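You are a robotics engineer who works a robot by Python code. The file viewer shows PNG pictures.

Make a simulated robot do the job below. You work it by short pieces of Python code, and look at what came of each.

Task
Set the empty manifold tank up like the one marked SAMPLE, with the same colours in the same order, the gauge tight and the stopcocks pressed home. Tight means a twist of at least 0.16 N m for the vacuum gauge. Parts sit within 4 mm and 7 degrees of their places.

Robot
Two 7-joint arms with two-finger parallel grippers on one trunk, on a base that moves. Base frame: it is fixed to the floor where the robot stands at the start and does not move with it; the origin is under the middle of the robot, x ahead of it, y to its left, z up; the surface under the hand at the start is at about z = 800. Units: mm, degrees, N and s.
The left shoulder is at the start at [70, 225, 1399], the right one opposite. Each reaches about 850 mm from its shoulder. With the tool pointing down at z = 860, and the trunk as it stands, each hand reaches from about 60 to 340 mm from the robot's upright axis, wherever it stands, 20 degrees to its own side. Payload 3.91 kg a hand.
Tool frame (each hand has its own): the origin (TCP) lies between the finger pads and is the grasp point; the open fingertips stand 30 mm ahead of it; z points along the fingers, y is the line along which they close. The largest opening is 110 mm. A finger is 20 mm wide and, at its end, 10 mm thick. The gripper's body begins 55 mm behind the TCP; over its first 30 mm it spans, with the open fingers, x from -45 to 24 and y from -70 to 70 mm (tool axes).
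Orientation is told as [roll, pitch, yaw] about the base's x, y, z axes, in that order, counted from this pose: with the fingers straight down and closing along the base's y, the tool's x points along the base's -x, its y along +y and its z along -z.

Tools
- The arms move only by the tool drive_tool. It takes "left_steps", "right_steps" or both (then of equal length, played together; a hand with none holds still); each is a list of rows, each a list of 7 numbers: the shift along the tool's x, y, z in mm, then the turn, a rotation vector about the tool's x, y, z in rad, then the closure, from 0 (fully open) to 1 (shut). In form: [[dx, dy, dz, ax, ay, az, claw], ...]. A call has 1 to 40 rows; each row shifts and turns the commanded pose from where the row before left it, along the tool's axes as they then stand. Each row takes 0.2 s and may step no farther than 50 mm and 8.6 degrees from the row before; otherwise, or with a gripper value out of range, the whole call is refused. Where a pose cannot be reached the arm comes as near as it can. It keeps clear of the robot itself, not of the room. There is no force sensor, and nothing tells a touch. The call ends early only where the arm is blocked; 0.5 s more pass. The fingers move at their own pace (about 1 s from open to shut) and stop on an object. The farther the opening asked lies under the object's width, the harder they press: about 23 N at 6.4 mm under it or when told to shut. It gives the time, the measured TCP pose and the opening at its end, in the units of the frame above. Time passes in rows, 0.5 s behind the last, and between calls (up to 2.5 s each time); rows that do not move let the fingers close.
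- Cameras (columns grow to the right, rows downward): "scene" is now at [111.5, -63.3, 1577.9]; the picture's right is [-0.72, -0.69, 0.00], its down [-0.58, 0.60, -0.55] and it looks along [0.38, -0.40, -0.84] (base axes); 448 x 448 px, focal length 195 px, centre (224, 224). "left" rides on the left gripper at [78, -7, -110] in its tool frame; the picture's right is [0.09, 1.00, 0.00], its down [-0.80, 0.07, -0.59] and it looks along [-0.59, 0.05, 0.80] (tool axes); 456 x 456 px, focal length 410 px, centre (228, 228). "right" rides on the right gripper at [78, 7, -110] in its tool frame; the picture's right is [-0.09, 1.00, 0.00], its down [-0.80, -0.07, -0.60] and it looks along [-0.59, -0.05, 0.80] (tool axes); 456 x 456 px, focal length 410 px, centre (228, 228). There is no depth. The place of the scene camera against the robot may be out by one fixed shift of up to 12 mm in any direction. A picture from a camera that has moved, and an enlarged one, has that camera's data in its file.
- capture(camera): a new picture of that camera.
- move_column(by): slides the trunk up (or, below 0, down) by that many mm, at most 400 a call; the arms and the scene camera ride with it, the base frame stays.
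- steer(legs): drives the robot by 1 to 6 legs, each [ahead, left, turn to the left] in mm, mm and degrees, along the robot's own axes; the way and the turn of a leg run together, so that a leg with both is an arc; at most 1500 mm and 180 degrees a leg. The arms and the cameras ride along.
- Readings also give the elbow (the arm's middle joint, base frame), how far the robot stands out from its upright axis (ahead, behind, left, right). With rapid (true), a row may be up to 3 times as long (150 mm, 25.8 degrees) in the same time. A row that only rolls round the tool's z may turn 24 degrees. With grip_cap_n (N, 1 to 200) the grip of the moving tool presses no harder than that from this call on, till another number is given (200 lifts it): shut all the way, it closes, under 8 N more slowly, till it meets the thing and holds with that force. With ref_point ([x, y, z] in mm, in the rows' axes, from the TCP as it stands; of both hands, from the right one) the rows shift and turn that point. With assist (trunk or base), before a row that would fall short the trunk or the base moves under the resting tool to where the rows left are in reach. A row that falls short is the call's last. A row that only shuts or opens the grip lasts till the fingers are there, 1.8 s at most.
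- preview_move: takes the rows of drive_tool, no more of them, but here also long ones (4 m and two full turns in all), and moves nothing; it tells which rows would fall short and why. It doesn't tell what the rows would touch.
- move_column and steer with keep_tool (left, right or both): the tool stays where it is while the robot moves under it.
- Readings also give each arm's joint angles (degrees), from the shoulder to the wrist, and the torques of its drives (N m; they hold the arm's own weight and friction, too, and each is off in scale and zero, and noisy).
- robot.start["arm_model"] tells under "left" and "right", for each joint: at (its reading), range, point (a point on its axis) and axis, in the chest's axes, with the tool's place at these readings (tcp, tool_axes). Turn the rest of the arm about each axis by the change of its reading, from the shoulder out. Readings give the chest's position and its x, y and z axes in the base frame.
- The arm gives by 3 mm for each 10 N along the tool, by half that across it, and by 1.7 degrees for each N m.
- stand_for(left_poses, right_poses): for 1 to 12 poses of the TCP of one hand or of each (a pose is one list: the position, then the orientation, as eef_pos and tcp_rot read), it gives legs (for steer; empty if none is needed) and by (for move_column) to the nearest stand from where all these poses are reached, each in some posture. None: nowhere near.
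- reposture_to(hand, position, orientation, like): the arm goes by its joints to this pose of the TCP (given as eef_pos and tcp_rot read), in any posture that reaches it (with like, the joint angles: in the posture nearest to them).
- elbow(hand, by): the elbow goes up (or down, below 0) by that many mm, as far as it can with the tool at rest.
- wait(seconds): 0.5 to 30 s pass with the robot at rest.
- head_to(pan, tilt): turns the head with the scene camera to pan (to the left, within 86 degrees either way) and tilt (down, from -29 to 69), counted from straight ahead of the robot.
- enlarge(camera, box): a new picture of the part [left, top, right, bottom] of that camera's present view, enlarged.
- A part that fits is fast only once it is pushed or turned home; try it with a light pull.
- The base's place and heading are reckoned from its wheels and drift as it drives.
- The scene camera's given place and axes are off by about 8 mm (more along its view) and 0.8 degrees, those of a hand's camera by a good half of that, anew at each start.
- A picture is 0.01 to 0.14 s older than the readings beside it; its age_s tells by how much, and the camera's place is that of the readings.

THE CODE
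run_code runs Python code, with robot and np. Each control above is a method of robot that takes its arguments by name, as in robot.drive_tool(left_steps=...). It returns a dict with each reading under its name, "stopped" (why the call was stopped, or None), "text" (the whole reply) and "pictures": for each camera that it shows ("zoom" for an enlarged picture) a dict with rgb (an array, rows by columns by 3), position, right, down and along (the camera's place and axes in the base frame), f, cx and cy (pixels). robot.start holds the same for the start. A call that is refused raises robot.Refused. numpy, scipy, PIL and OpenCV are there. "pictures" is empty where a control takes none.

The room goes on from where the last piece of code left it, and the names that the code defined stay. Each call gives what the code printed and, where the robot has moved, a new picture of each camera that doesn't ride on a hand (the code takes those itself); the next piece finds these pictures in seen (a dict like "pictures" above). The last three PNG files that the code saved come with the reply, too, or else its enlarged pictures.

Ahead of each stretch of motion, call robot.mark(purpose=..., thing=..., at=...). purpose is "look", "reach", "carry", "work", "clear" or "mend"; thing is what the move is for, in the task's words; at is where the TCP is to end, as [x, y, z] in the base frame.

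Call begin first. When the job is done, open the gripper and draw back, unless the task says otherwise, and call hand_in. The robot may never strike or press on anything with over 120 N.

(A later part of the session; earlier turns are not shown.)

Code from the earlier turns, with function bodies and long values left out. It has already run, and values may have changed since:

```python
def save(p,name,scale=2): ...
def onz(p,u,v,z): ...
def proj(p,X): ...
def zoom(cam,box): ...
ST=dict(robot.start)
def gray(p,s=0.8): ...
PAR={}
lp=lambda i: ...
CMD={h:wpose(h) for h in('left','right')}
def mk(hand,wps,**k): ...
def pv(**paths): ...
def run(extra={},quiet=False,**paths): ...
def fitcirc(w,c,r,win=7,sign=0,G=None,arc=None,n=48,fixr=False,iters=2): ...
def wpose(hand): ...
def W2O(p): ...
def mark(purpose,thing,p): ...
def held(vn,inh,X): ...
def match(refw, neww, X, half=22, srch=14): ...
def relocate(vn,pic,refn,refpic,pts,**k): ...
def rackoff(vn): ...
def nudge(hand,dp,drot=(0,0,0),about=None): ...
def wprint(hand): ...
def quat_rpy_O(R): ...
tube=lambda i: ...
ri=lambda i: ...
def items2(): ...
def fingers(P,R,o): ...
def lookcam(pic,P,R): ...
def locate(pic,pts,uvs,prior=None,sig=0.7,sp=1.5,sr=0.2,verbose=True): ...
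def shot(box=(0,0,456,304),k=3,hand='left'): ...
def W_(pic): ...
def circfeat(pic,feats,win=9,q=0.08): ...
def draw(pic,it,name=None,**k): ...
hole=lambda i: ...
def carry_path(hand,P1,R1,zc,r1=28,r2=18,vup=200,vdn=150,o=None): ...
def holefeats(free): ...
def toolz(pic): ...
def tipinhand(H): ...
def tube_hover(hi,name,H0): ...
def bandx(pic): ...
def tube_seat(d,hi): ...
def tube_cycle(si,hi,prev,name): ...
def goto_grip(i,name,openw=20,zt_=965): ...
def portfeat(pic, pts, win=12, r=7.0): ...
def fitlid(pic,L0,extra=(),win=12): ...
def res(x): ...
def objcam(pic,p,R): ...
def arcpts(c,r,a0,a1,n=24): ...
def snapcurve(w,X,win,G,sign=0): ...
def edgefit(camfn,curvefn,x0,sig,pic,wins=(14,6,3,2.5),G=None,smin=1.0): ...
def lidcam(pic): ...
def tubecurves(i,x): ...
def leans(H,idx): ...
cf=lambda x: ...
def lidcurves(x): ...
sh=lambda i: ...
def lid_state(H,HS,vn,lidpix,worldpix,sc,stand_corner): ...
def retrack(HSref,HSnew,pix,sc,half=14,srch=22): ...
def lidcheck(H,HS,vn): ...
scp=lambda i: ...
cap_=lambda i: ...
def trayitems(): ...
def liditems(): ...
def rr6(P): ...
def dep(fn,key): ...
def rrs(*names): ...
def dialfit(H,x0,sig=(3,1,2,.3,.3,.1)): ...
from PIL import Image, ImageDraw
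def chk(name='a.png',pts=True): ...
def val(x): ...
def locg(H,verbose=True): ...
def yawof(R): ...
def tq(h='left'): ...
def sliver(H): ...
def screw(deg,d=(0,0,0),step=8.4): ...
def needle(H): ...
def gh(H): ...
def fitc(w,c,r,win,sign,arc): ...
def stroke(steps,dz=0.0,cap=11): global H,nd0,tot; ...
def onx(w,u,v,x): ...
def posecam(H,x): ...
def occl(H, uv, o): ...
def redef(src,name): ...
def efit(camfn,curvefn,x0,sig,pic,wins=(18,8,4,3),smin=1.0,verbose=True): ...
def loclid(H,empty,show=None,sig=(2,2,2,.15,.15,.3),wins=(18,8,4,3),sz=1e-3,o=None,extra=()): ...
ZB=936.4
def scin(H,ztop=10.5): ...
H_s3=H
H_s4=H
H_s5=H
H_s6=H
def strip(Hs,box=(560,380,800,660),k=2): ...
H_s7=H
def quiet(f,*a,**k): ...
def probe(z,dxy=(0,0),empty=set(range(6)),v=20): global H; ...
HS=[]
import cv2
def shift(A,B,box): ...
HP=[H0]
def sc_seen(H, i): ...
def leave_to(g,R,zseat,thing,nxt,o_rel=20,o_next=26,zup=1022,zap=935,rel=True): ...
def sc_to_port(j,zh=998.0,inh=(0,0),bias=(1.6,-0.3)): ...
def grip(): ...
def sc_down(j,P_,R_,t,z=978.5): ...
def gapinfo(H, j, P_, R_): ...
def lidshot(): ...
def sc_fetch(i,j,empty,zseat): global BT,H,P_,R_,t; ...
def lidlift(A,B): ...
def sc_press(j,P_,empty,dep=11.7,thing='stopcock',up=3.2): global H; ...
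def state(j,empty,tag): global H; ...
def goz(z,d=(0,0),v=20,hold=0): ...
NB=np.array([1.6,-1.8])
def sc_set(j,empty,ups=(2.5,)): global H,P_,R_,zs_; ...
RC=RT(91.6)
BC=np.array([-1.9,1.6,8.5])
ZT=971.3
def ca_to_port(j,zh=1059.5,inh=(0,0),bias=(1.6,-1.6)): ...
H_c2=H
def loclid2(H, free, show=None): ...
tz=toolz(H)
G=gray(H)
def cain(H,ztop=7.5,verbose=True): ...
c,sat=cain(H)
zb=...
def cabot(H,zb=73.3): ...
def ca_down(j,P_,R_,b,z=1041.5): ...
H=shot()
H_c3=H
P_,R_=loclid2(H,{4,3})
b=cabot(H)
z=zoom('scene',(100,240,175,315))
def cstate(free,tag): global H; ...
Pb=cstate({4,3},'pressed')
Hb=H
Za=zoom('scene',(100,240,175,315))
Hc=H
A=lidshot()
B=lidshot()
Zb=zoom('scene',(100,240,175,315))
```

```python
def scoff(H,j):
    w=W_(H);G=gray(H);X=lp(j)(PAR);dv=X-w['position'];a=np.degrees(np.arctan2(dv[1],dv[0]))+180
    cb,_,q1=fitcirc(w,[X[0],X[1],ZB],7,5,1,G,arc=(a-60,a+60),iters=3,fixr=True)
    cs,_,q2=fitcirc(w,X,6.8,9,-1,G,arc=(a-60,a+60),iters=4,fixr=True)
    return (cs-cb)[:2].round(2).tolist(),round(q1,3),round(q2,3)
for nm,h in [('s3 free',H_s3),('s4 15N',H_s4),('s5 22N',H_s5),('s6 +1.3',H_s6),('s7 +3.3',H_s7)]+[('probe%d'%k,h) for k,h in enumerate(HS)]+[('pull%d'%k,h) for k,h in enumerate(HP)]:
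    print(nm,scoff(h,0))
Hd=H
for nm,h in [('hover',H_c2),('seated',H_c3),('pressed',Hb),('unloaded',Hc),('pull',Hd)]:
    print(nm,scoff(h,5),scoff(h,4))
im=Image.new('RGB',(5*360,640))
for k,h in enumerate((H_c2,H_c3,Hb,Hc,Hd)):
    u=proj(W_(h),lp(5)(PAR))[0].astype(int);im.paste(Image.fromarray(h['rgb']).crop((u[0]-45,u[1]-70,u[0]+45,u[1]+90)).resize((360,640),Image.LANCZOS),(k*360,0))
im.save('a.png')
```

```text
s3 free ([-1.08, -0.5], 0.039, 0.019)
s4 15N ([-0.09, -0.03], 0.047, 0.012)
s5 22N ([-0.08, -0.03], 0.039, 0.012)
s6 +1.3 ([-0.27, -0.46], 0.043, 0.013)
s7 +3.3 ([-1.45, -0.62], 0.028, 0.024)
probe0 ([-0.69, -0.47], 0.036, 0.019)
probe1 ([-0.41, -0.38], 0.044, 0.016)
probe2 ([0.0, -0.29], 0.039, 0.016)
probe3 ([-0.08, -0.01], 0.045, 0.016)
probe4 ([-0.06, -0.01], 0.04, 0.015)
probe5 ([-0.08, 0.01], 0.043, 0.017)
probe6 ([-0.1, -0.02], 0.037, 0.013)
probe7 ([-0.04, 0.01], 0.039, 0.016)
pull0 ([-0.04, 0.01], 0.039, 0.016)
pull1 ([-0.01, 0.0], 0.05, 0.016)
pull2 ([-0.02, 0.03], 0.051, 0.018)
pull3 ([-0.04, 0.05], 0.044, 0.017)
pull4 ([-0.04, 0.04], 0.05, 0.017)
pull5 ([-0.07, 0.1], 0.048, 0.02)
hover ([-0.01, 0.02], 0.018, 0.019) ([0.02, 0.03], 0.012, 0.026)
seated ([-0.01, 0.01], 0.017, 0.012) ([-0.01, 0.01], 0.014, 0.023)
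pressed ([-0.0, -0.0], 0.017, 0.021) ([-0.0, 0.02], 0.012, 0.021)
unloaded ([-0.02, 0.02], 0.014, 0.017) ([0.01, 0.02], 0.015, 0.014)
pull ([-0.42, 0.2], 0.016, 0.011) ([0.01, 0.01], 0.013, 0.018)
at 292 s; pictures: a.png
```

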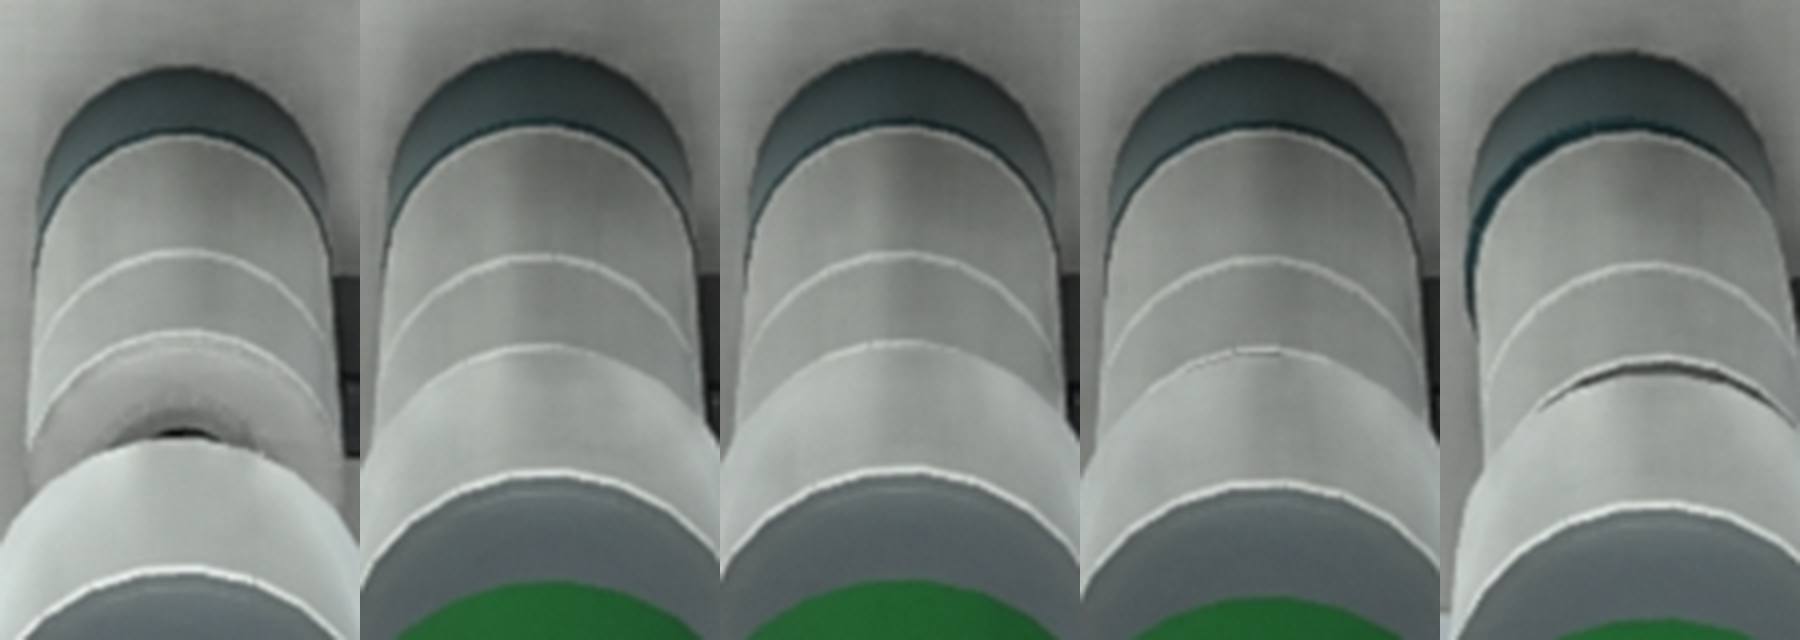

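```python
goz(CMD['left'][0][2]+1.5,d=(1.0,-0.5),v=5);Pe=cstate({4,3},'pull2');He=H;B2=lidshot();lidlift(A,B2);Zc=zoom('scene',(100,240,175,315))
print(scoff(He,5),scoff(He,4))
def colstrip(Hs,j):
    im=Image.new('RGB',(len(Hs)*440,880))
    for k,h in enumerate(Hs):
        u=proj(W_(h),lp(j)(PAR))[0].astype(int);im.paste(Image.fromarray(h['rgb']).crop((u[0]-55,u[1]-70,u[0]+55,u[1]+150)).resize((440,880),Image.LANCZOS),(k*440,0))
    return im
colstrip((Hb,Hc,Hd,He),5).save('a.png')
strip([Za,Zb,Zc],box=(130,220,290,380),k=4).save('b.png')
```

```text
pull2 cmd 1048.4 hand [540.52, -125.57, 1047.28] hand-cmd [0.76, -2.39, -1.14] read [2.1, -1.2, 0.7] top [-0.92, -0.16] tq [9.77, -3.6, 5.16, -4.58, -0.05] open 18.7
  scene shifts px: base [0.3 0. ] lid right [0.3 0.2] lid left [0.6 0. ] gauge [0.8 0.3]
([-0.28, 0.02], 0.016, 0.013) ([-0.0, 0.02], 0.015, 0.022)
at 293 s; pictures: scene, a.png, b.png
```

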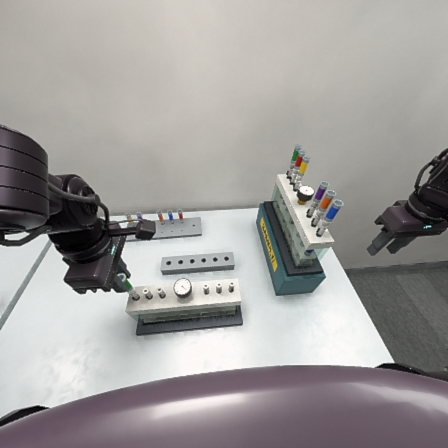

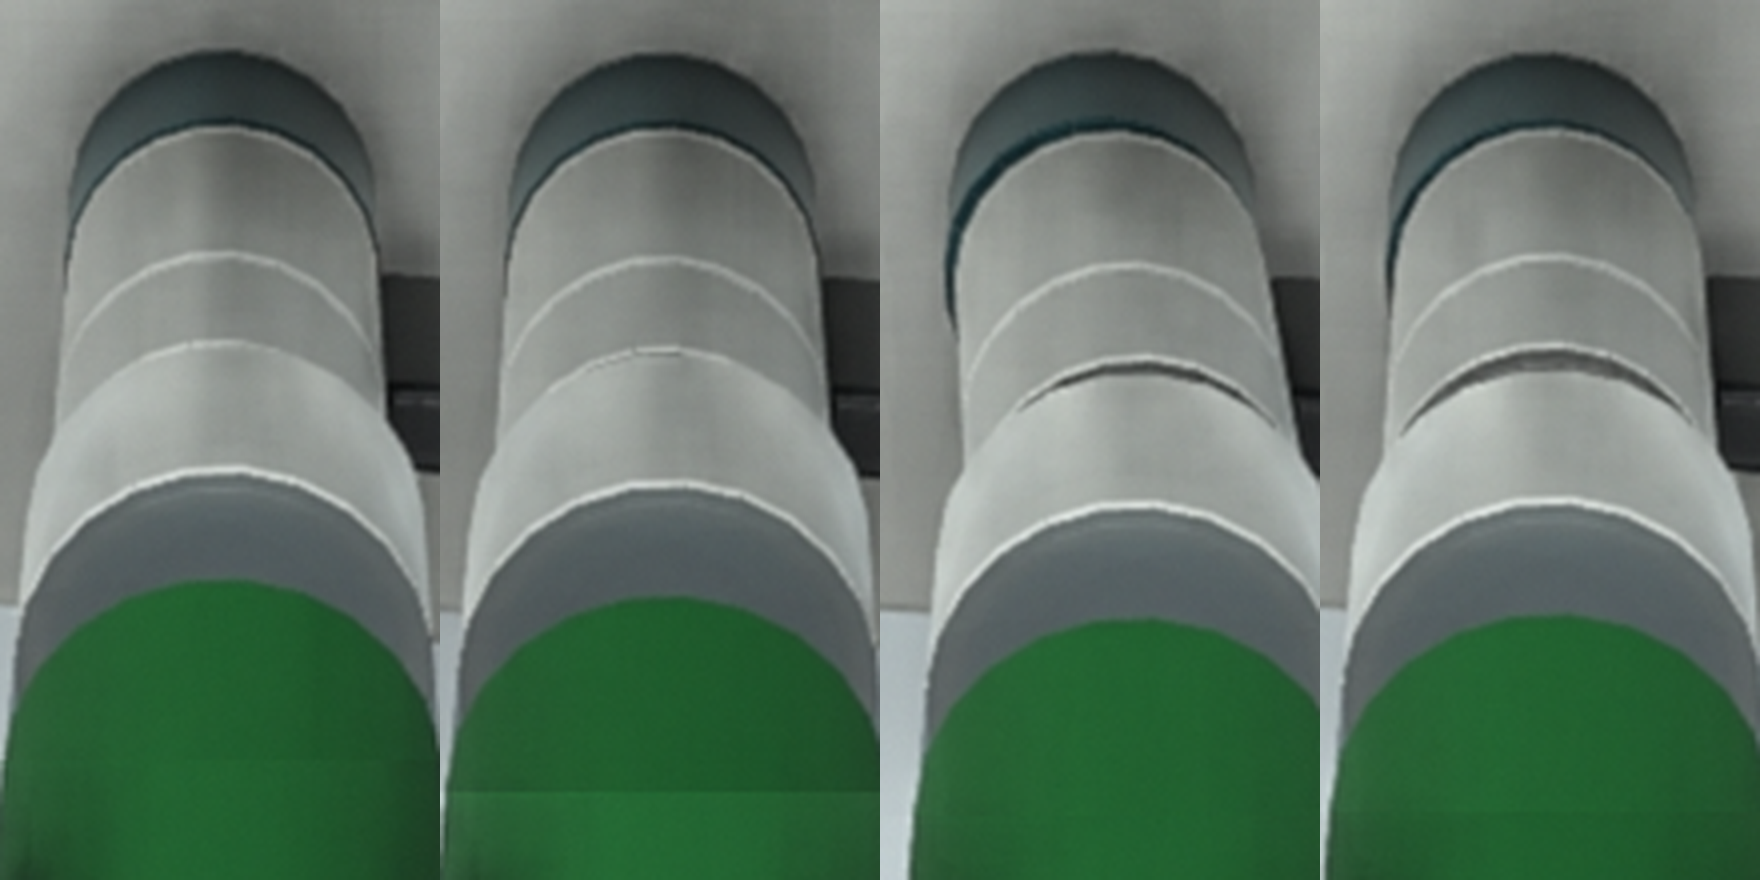

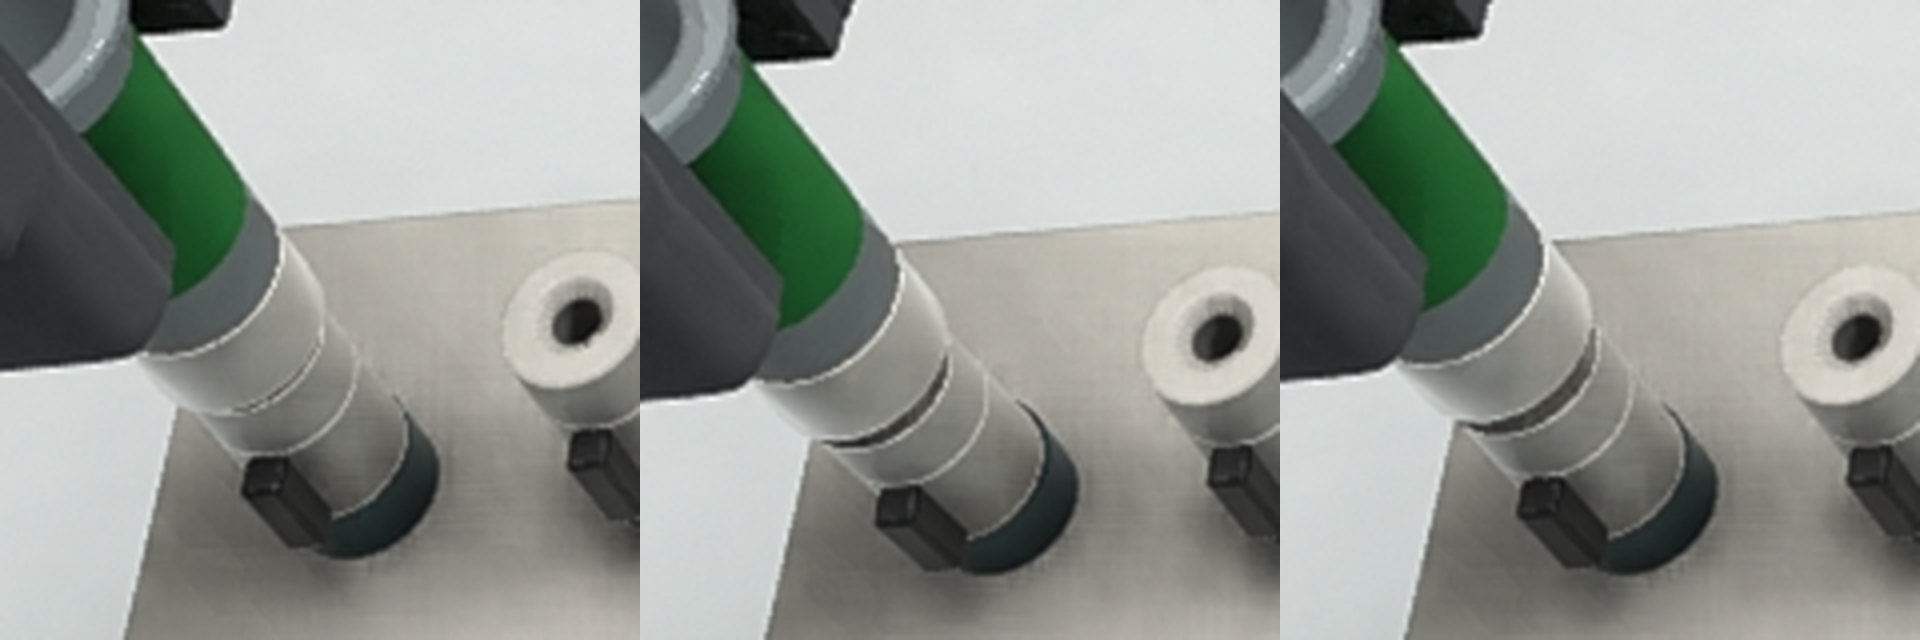

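```python
mark('mend','stopcock',[540.5,-126,1044.6])
goz(1041.0,d=(-0.85,0.75),v=12);Pa=cstate({4,3},'seated');Ha=H;print(scoff(H,5));cabot(H)
goz(Pa[2]-11.3,v=11,hold=1);Pb=cstate({4,3},'pressed');Hb2=H;print(scoff(H,5));cabot(H)
colstrip((He,Ha,Hb2),5).save('a.png')
```

```text
seated cmd 1041.0 hand [541.08, -125.72, 1044.73] hand-cmd [2.16, -3.29, 3.73] read [3.3, -2.2, 5.3] top [-0.92, -0.19] tq [7.37, -3.74, 3.65, -2.52, 0.12] open 18.7
([-0.02, 0.01], 0.017, 0.018)
  bottom x -1.31 y 0.45 r 7.81 q 0.072
pressed cmd 1033.4 hand [540.71, -126.3, 1044.63] hand-cmd [1.79, -3.87, 11.19] read [3.0, -2.8, 12.8] top [-1.03, -0.19] tq [2.47, -4.65, -0.64, -0.01, 0.19] open 18.7
([-0.02, 0.0], 0.017, 0.017)
  bottom x -1.92 y 0.34 r 7.81 q 0.063
at 295 s; pictures: scene, a.png
```

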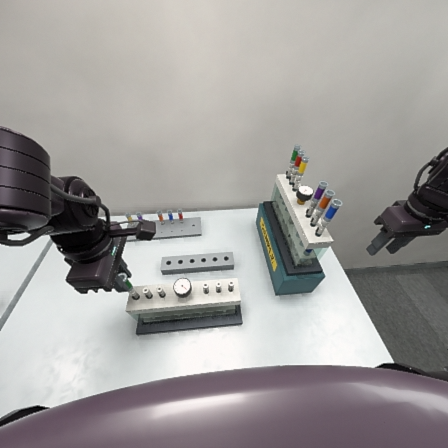

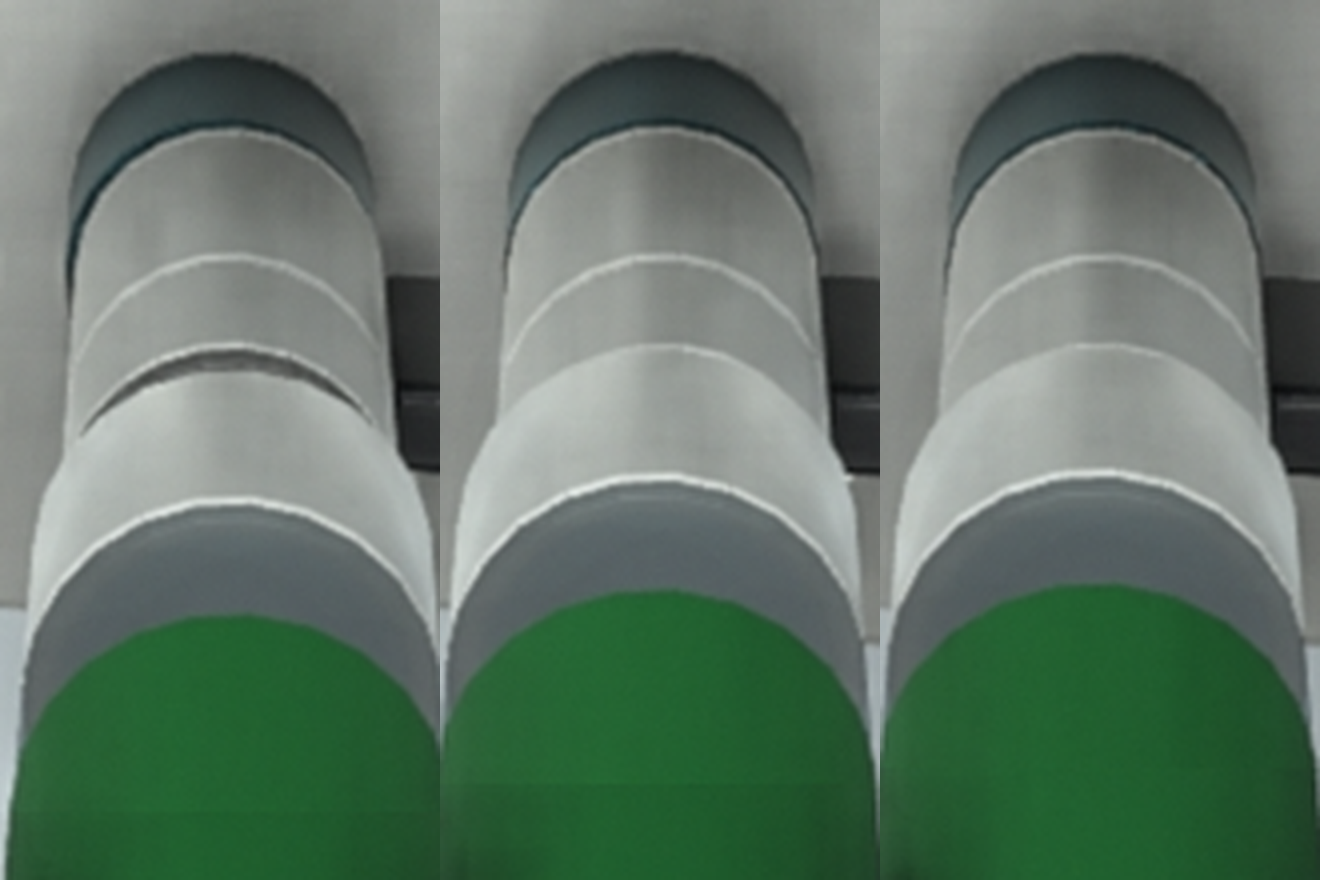

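```python
mark('clear','green cartridge',[540.5,-126,1085])
r=run(left=[(*CMD['left'],34)])
HELDBOX=[]
H=shot();P_,R_=loclid2(H,{4,3});print(scoff(H,5),scoff(H,4))
w=W_(H);print(fitcirc(w,lp(5)(PAR)+[0,0,91.2],10,12,0,gray(H),arc=(0,180),iters=3),lp(5)(PAR))
draw(H,[(arcpts(lp(5)(PAR)+[0,0,91.2],10,0,360),(255,0,0))],'a.png')
z=zoom('scene',(100,240,175,315));save(z,'b.png',2)
```

```text
left [ 540.8 -124.6 1033.3] [-0.2  0.1 90.5] open 33.8 q [146.1, 50.3, -124.7, 141.0, -70.8, 29.4, -94.8] tq [9.07, -4.47, 5.17, -4.43, 0.09, -0.07, -0.04]
   off from aim [ 1.9 -2.2 -0.1] [-0.1, -0.2, 0.21] t 296.3
  edge px [0.07, 0.14, 0.14]
  vs reading [-1.14, -0.37, 0.3, 0.13, 0.13, -0.0, -0.0] sd [0.14, 0.15, 0.32] hand [539.68, -124.95, 1033.6]
([-0.01, 0.02], 0.018, 0.016) ([0.0, 0.01], 0.012, 0.018)
(array([ 540.6, -125.2, 1037. ]), np.float64(10.189758161302732), 0.021253661597635087) [ 540.5 -125.1  945.8]
at 296 s; pictures: scene, a.png, b.png
```

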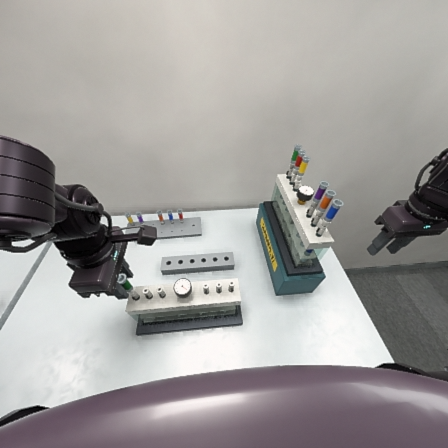

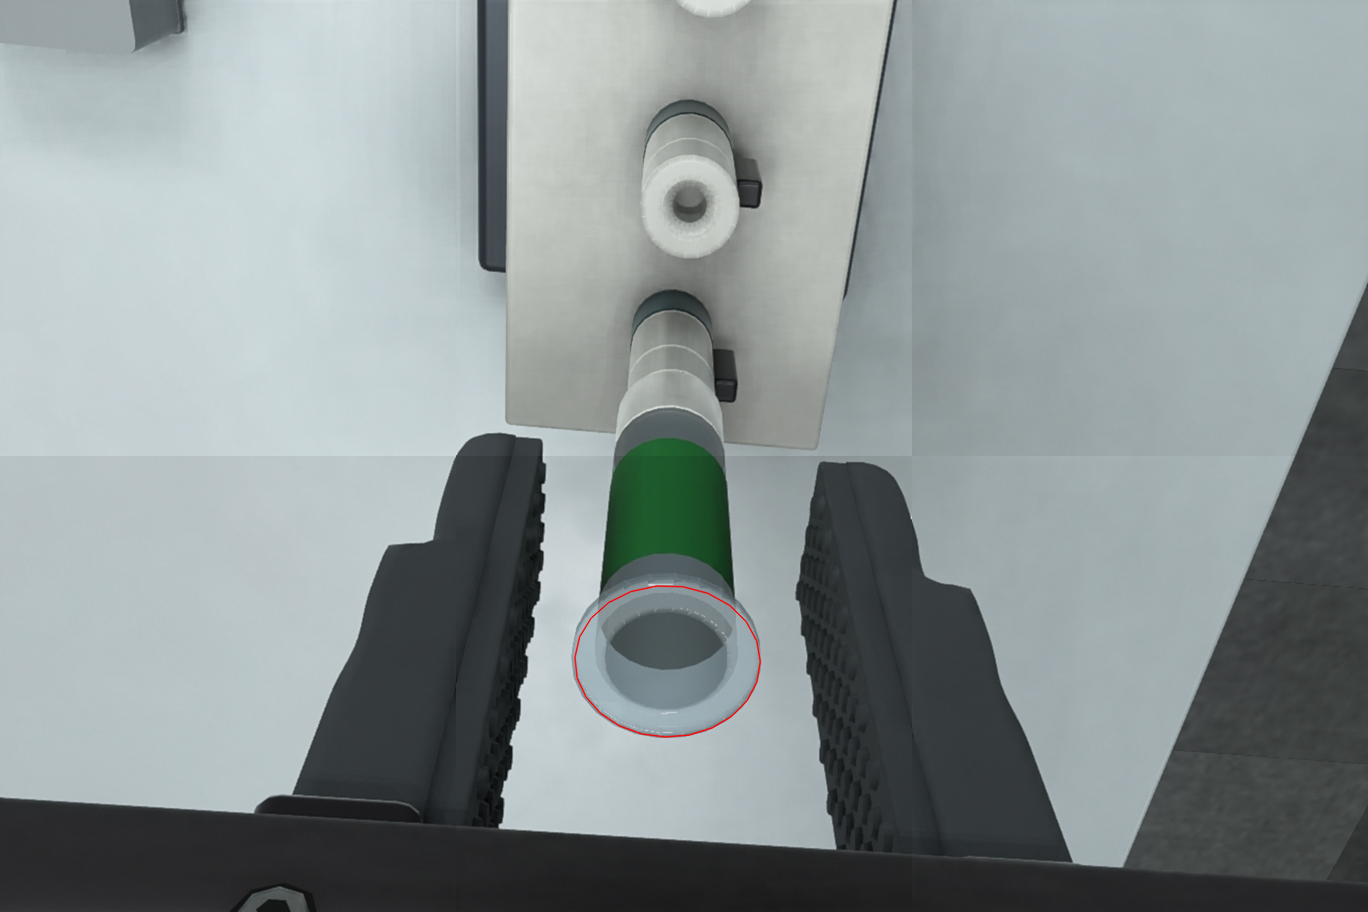

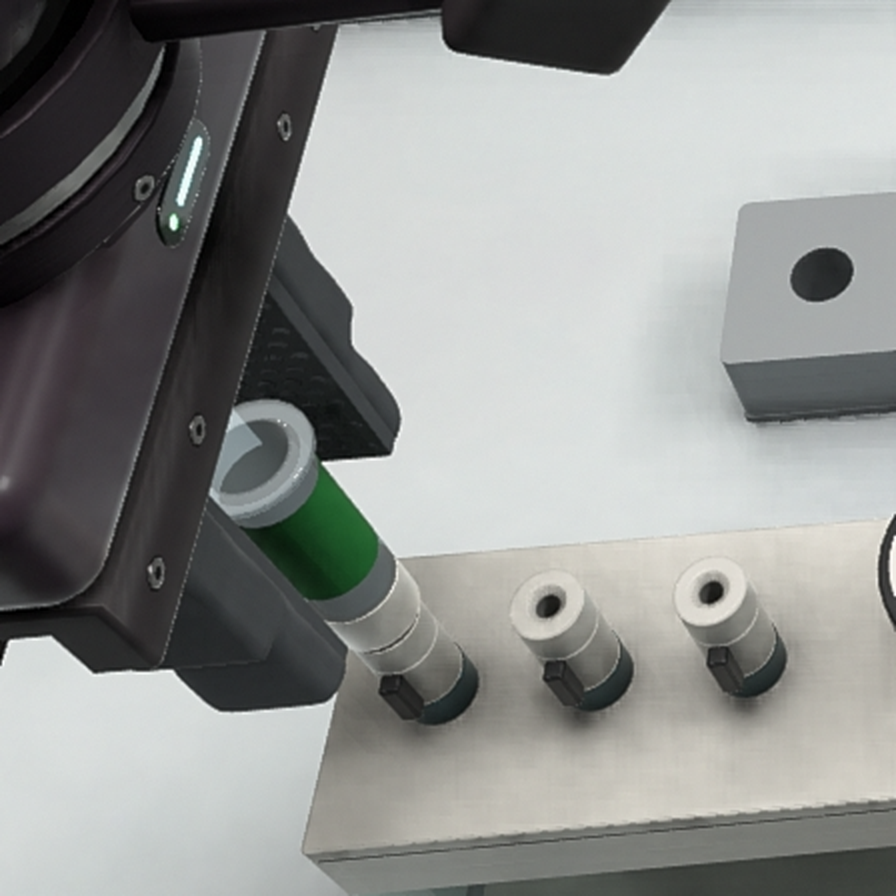

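```python
def ca_leave_to(i,name,prev):
    P0,R0=CMD['left'];g=cap_(i)+BC
    p=mk('left',[dict(p=[P0[0],P0[1],1088],r=14,v=170),dict(p=[P0[0]+70,P0[1],1086],r=40),dict(p=[g[0],g[1],975],R=RC,r=50),dict(p=g+[0,0,30],v=160),dict(p=g,v=90)],vmax=230)
    tt=pv(left=p);assert 'every row' in tt
    mark('reach',name+' cartridge',g);r=run(left=p);assert not r['stopped'];return p
def ca_seen(H,z=7.5):
    tz=toolz(H);G=gray(H);best=None
    for x0 in (-3,-1,1,3):
        for y0 in (-1.5,0,1.5):
            try: c,r,q=fitcirc(tz,[x0,y0,-z-0.8],10.1,9,0,G,arc=(95,265),iters=3)
            except Exception: continue
            sc=q+0.3*abs(r-10.15)
            if best is None or sc<best[0]: best=(sc,c,r,q)
    print('  cartridge rim in tool: x %.2f y %.2f r %.2f q %.3f'%(best[1][0],-best[1][1],best[2],best[3]));return np.array([best[1][0],-best[1][1]])
BC=np.array([-1.9,3.0,8.5])
p=ca_leave_to(5,'red','green')
print(np.array([q[0] for q in p]))
H=shot();s=ca_seen(H);save(H,'a.png',1)
```

```text
15 rows: every row is in reach
left [ 887.2 -195.3  885.2] [-0.1  0.  91.4] open 33.8 q [96.6, -5.6, -143.8, 33.6, -58.2, 47.1, -128.7] tq [23.68, 0.61, 1.95, -6.29, -0.02, -0.05, 0.02]
   off from aim [ 3.6 -4.1 -1. ] [0.0, -0.1, -0.19] t 300.3
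[[ 538.9 -122.4 1043.5]
 [ 538.9 -122.4 1071.1]
 [ 562.8 -122.4 1087.3]
 [ 606.3 -124.3 1083.2]
 [ 647.5 -132.1 1070.4]
 [ 687.1 -142.  1054.4]
 [ 726.8 -151.9 1038.4]
 [ 766.4 -161.8 1022.4]
 [ 806.  -171.8 1006.3]
 [ 845.6 -181.6  990. ]
 [ 873.3 -188.6  965.4]
 [ 882.9 -191.   936.8]
 [ 883.6 -191.1  913.3]
 [ 883.6 -191.1  896.1]
 [ 883.6 -191.1  886.2]]
  cartridge rim in tool: x -3.06 y -0.15 r 9.55 q 0.086
at 300 s; pictures: scene, a.png
```

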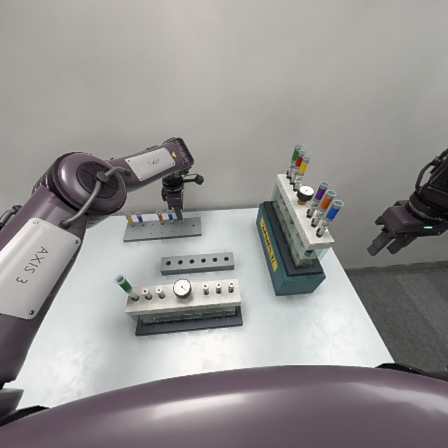

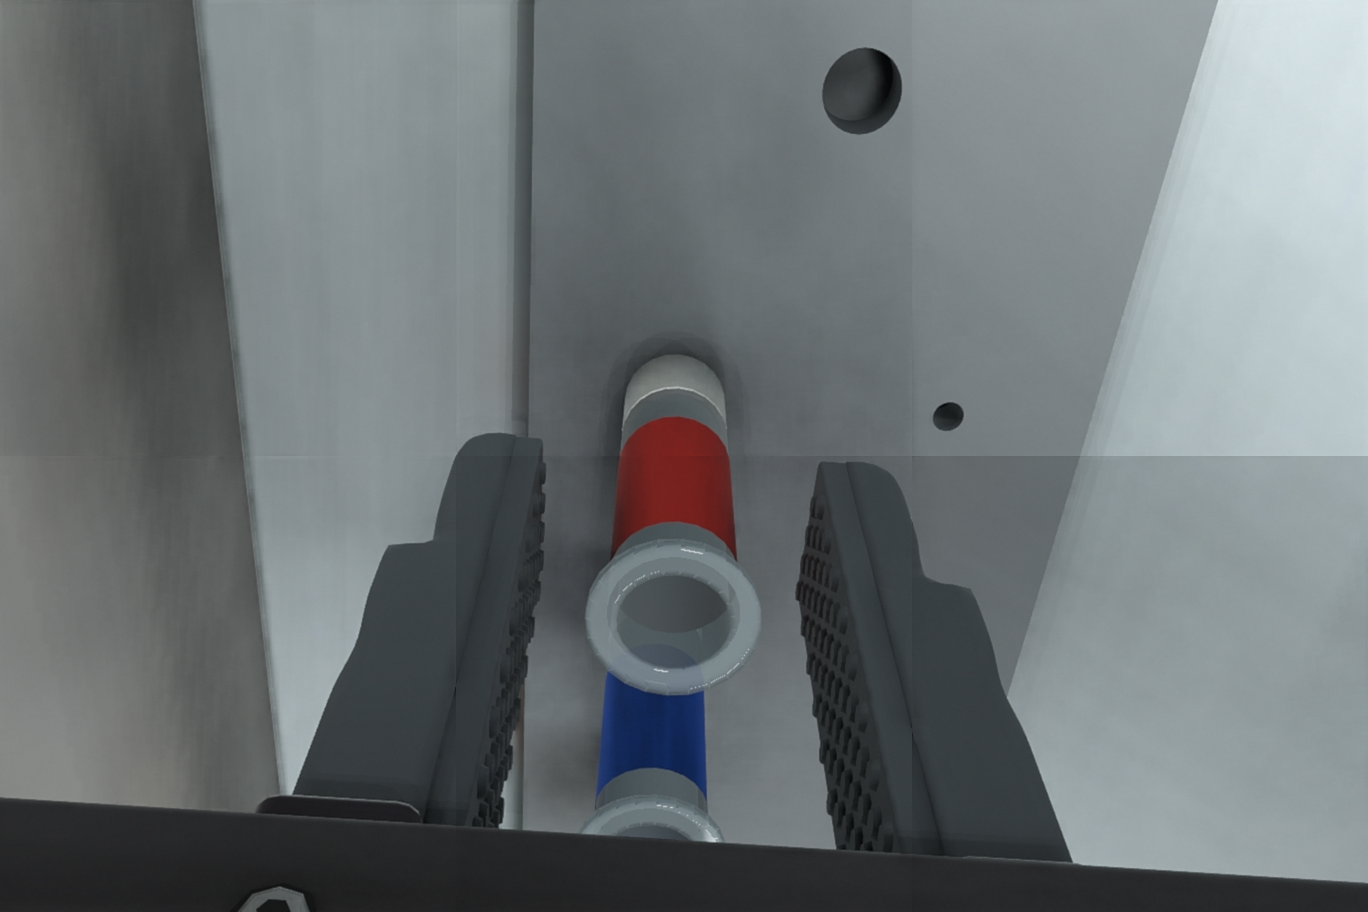

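```python
HELDBOX=[(-11,11,4,10),(-8,8,8,76)]
def ca_carry(j,name,free):
    global H,P_,R_,b,zb
    r=grip();assert 17.5<ST['left_opening']<20.5
    zb=73.3+0.75*(wpose('left')[0][2]-887.1)
    H=shot();c=cain(H,zb-65.8)[0];print('  rim',c.round(2),'zb',round(zb,1))
    p=ca_to_port(j,zh=ZT+zb+14.5,inh=(0,-(c[0]+0.3)),bias=(1.9,-3.0));tt=pv(left=p);assert 'every row' in tt
    mark('carry',name+' cartridge',lp(j)(PAR)+[0,0,25.5+zb]);r=run(left=p);assert not r['stopped']
    H=shot();P_,R_=loclid2(H,free,'a.png');b=cabot(H,zb)
    print('  off',(P_+R_@b-lp(j)(PAR)-[0,0,25.5]).round(2),'bias',(P_-CMD['left'][0]).round(2),'stopcock',scoff(H,j))
ca_carry(4,'red',{3})
```

```text
left [ 887.2 -195.6  886.3] [-0.1 -0.1 91.4] open 18.6 q [96.4, -5.9, -144.3, 33.0, -58.1, 47.8, -128.7] tq [22.9, 0.85, 1.73, -6.18, 0.01, 0.0, 0.0]
   off from aim [ 3.6 -4.4  0.1] [0.1, -0.1, -0.19] t 301.1
  rim [-1.8  0.3 -7.7] zb 72.7
14 rows: every row is in reach
left [ 540.6 -156.5 1057.7] [ 0.   0.2 90.2] open 18.6 q [145.8, 44.7, -118.3, 139.1, -69.5, 34.7, -89.2] tq [10.23, -2.29, 5.46, -4.48, 0.03, 0.02, -0.02]
   off from aim [ 1.9 -2.9 -0.8] [-0.2, -0.0, -0.09] t 305.1
  edge px [0.11, 0.09, 0.25]
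  vs reading [-1.04, 0.48, -1.02, 0.2, 0.13, 0.05, -0.0] sd [0.19, 0.19, 0.38] hand [539.56, -156.0, 1056.68]
  bottom x -1.76 y 0.21 r 7.89 q 0.021
  off [-1.4  0.8 12.7] bias [ 0.9 -2.4 -1.8] stopcock ([-0.01, 0.01], 0.015, 0.016)
at 305 s; pictures: scene, a.png
```

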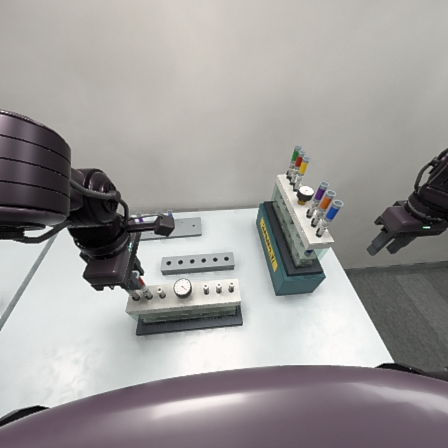

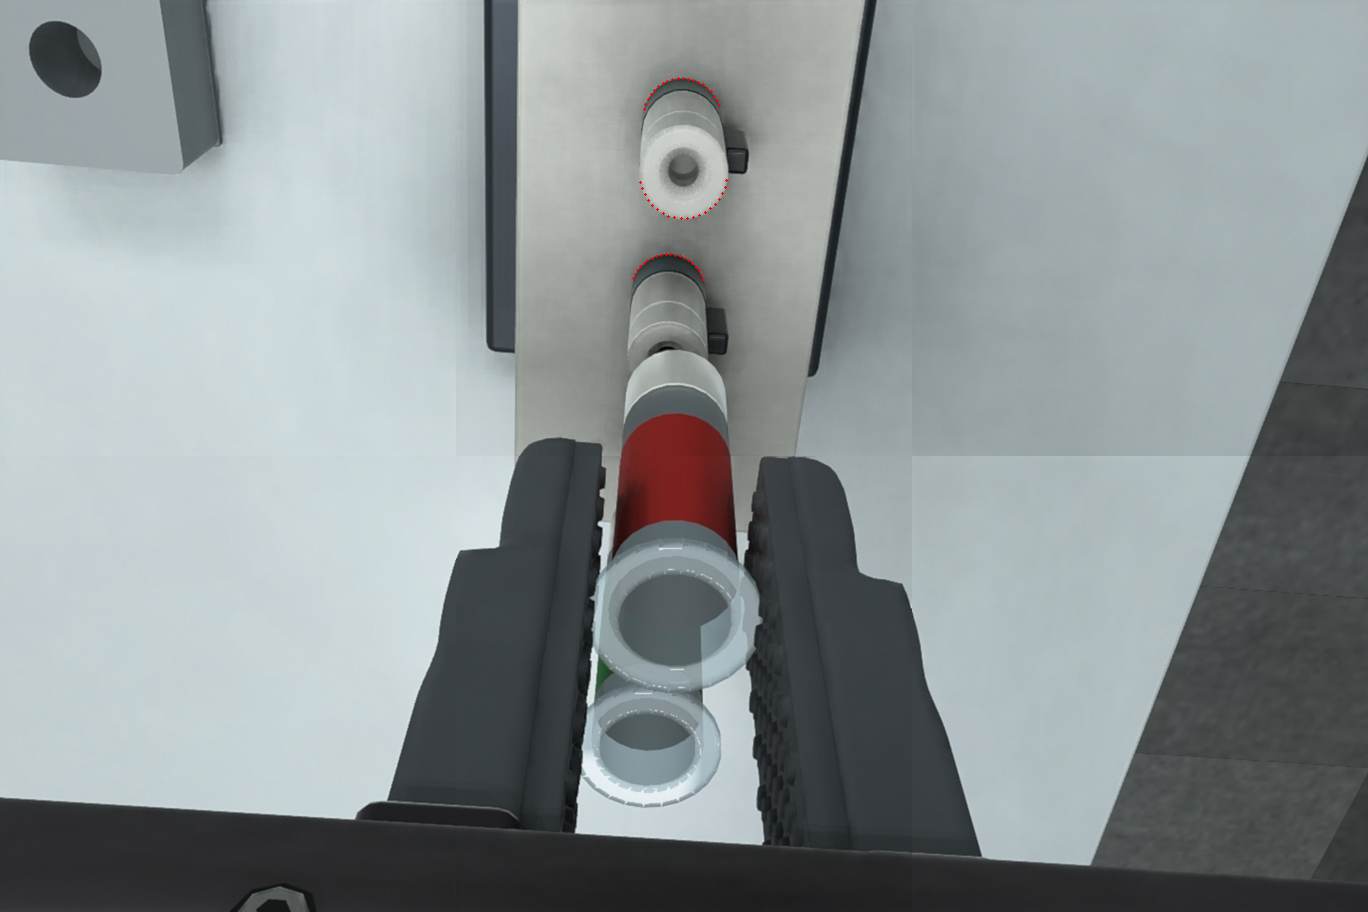

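```python
NB=np.array([1.7,-3.1])
def ca_set(j,name,free,dep=10.5):
    global H,P_,R_
    off=(P_+R_@b-lp(j)(PAR))[:2];bi=(P_-CMD['left'][0])[:2]
    d=-off+0.45*(bi-NB);c=CMD['left'][0]+np.r_[d,0];print('  move',d.round(2));H0=H
    r=run(left=mk('left',[dict(p=c+[0,0,-3],v=25),dict(p=[c[0],c[1],ZT+zb-3.2],v=28)]),quiet=True);assert not r['stopped']
    Pa=cstate(free,'seated');Ha=H;print('  stopcock',scoff(H,j))
    top=Pa+H['w'][1]@(cain(H,zb-65.8)[0]*[1,-1,-1])-lp(j)(PAR);print('  rim off axis',top.round(2))
    if Pa[2]>ZT+zb+2.0: colstrip((H0,Ha),j).save('a.png');return False
    mark('work',name+' cartridge',Pa)
    goz(Pa[2]-dep,d=np.clip(-0.5*top[:2],-0.8,0.8),v=14);Pb=cstate(free,'pressed');Hb=H;print('  stopcock',scoff(H,j))
    mark('clear',name+' cartridge',[Pa[0],Pa[1],1088])
    r=run(left=[(*CMD['left'],34)],quiet=True)
    H=shot();P_,R_=quiet(loclid2,H,free);print('released: stopcock',scoff(H,j))
    c,r_,q=fitcirc(W_(H),lp(j)(PAR)+[0,0,91.2],10.15,12,0,gray(H),arc=(0,180),iters=3);print('  rim off axis',(c-lp(j)(PAR))[:2].round(2),round(r_,2),round(q,3))
    colstrip((H0,Ha,Hb,H),j).save('a.png');return True
ca_set(4,'red',{3})
```

```text
move [ 1.1 -0.5]
seated cmd 1040.8 hand [540.95, -157.24, 1044.48] hand-cmd [1.19, -3.13, 3.68] read [2.3, -2.2, 3.0] top [0.36, 2.54] tq [5.81, -3.31, 1.99, -2.63, -0.02] open 18.6
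  stopcock ([-0.01, -0.0], 0.016, 0.016)
  rim off axis [ 0.2 -0.2 91. ]
pressed cmd 1034.0 hand [541.35, -158.4, 1044.28] hand-cmd [1.68, -4.39, 10.3] read [4.1, -3.9, 10.7] top [1.61, 0.69] tq [1.88, -4.23, -0.98, -0.33, 0.33] open 18.6
  stopcock ([-0.01, -0.02], 0.013, 0.024)
released: stopcock ([-0.01, 0.02], 0.017, 0.016)
  rim off axis [ 0.2 -0. ] 10.18 0.027
at 308 s; pictures: scene, a.png
```

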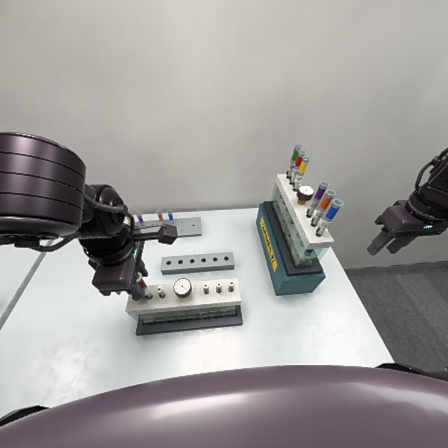

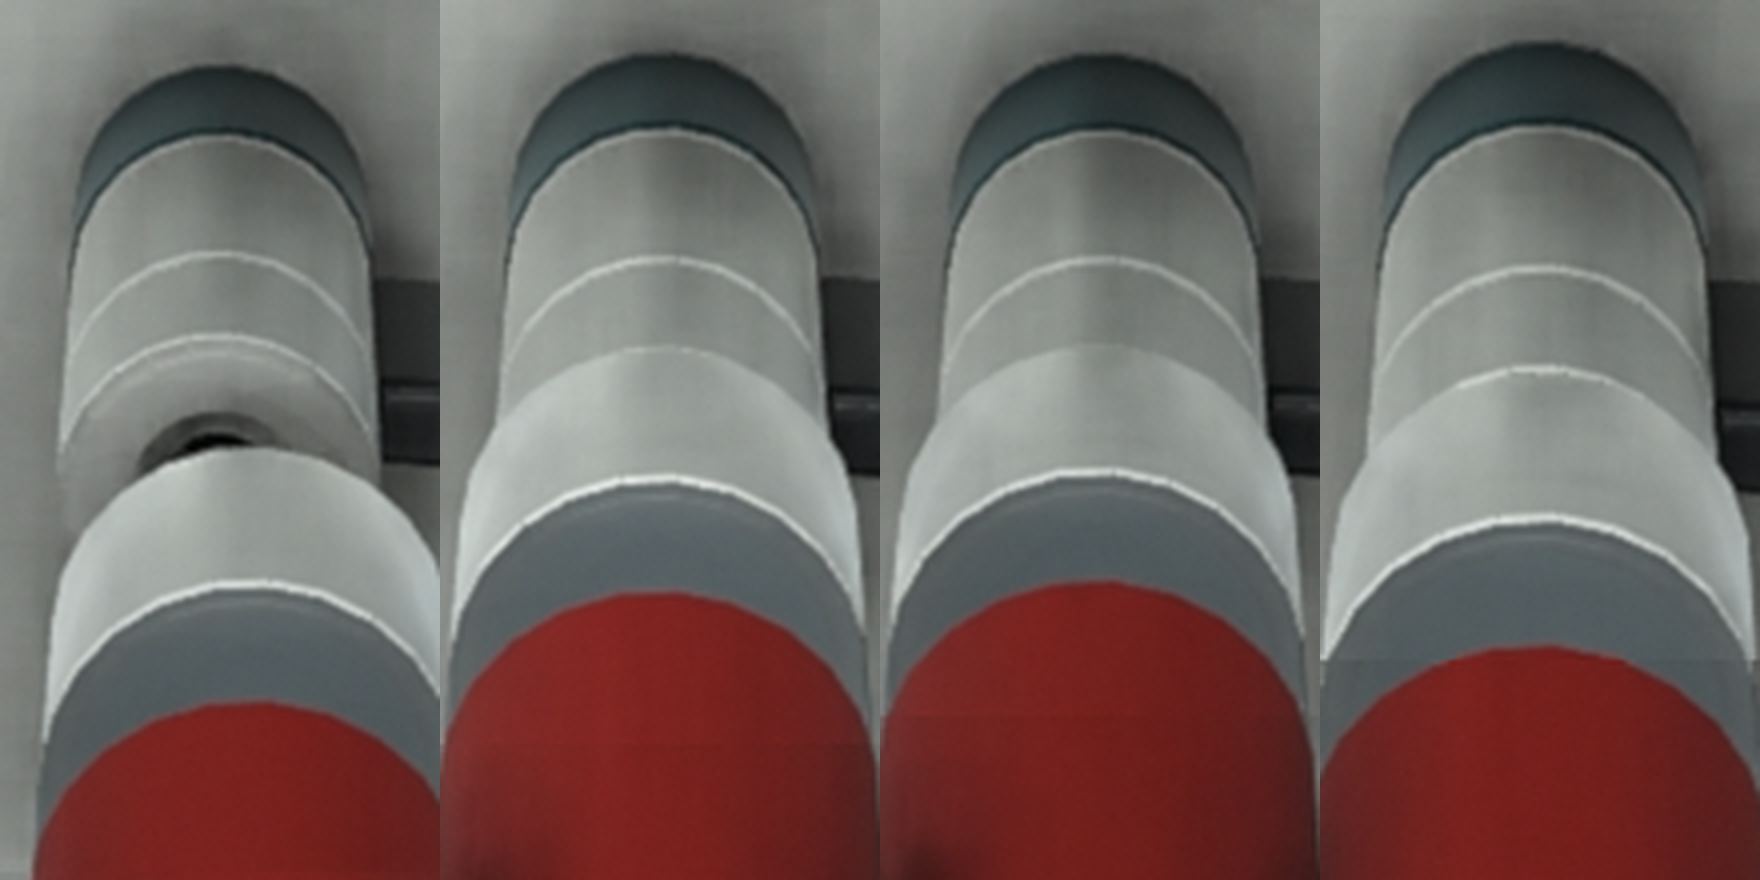

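```python
def ca_fetch(i,j,name,free):
    global H
    ca_leave_to(i,name,None)
    H=shot();s=ca_seen(H);save(H,'b.png',1)
    assert abs(s[0])<4.5 and abs(s[1])<2.5, s
    if abs(s[1]-0.15)>1.4: run(left=mk('left',[dict(p=CMD['left'][0]+[-(s[1]-0.15),0,0],v=20)]))
    ca_carry(j,name,free)
BC=np.array([-1.9,3.5,9.0])
ca_fetch(0,3,'yellow',{2})
```

```text
15 rows: every row is in reach
left [881.   -3.7 885.8] [ 0.2  0.1 91.6] open 33.5 q [98.5, 15.7, -142.0, 39.3, -59.9, 42.4, -147.1] tq [23.66, -0.4, 3.04, -5.64, -0.03, -0.02, 0.0]
   off from aim [ 2.8 -1.9 -0.9] [-0.11, 0.2, 0.01] t 312.2
  cartridge rim in tool: x -2.01 y -1.11 r 10.35 q 0.020
left [881.5  -3.9 886.3] [ 0.2  0.1 91.6] open 19.0 q [98.4, 15.4, -142.3, 38.8, -59.9, 42.9, -147.2] tq [22.12, -0.74, 2.32, -5.68, -0.01, -0.07, 0.0]
   off from aim [ 3.4 -2.2 -0.4] [-0.11, 0.2, 0.01] t 313.2
  rim [-1.6  0.5 -7.7] zb 72.7
15 rows: every row is in reach
left [ 538.9 -185.6 1058.5] [ 0.   0.  90.1] open 18.7 q [142.1, 39.2, -113.4, 137.3, -68.1, 34.8, -83.5] tq [10.78, -1.11, 5.48, -4.62, 0.02, 0.03, -0.03]
   off from aim [ 0.1 -2.3  0. ] [0.0, 0.0, -0.19] t 316.6
  edge px [0.14]
  vs reading [-0.92, -0.74, -0.09, -0.01, 0.01, -0.0, 0.0] sd [0.32, 0.46, 1.14] hand [538.02, -186.3, 1058.41]
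  bottom x -1.39 y -1.23 r 7.92 q 0.017
  off [-1.5  0.1 14.4] bias [-0.8 -3.  -0.1] stopcock ([-0.04, 0.07], 0.018, 0.014)
at 317 s; pictures: scene, b.png, a.png
```

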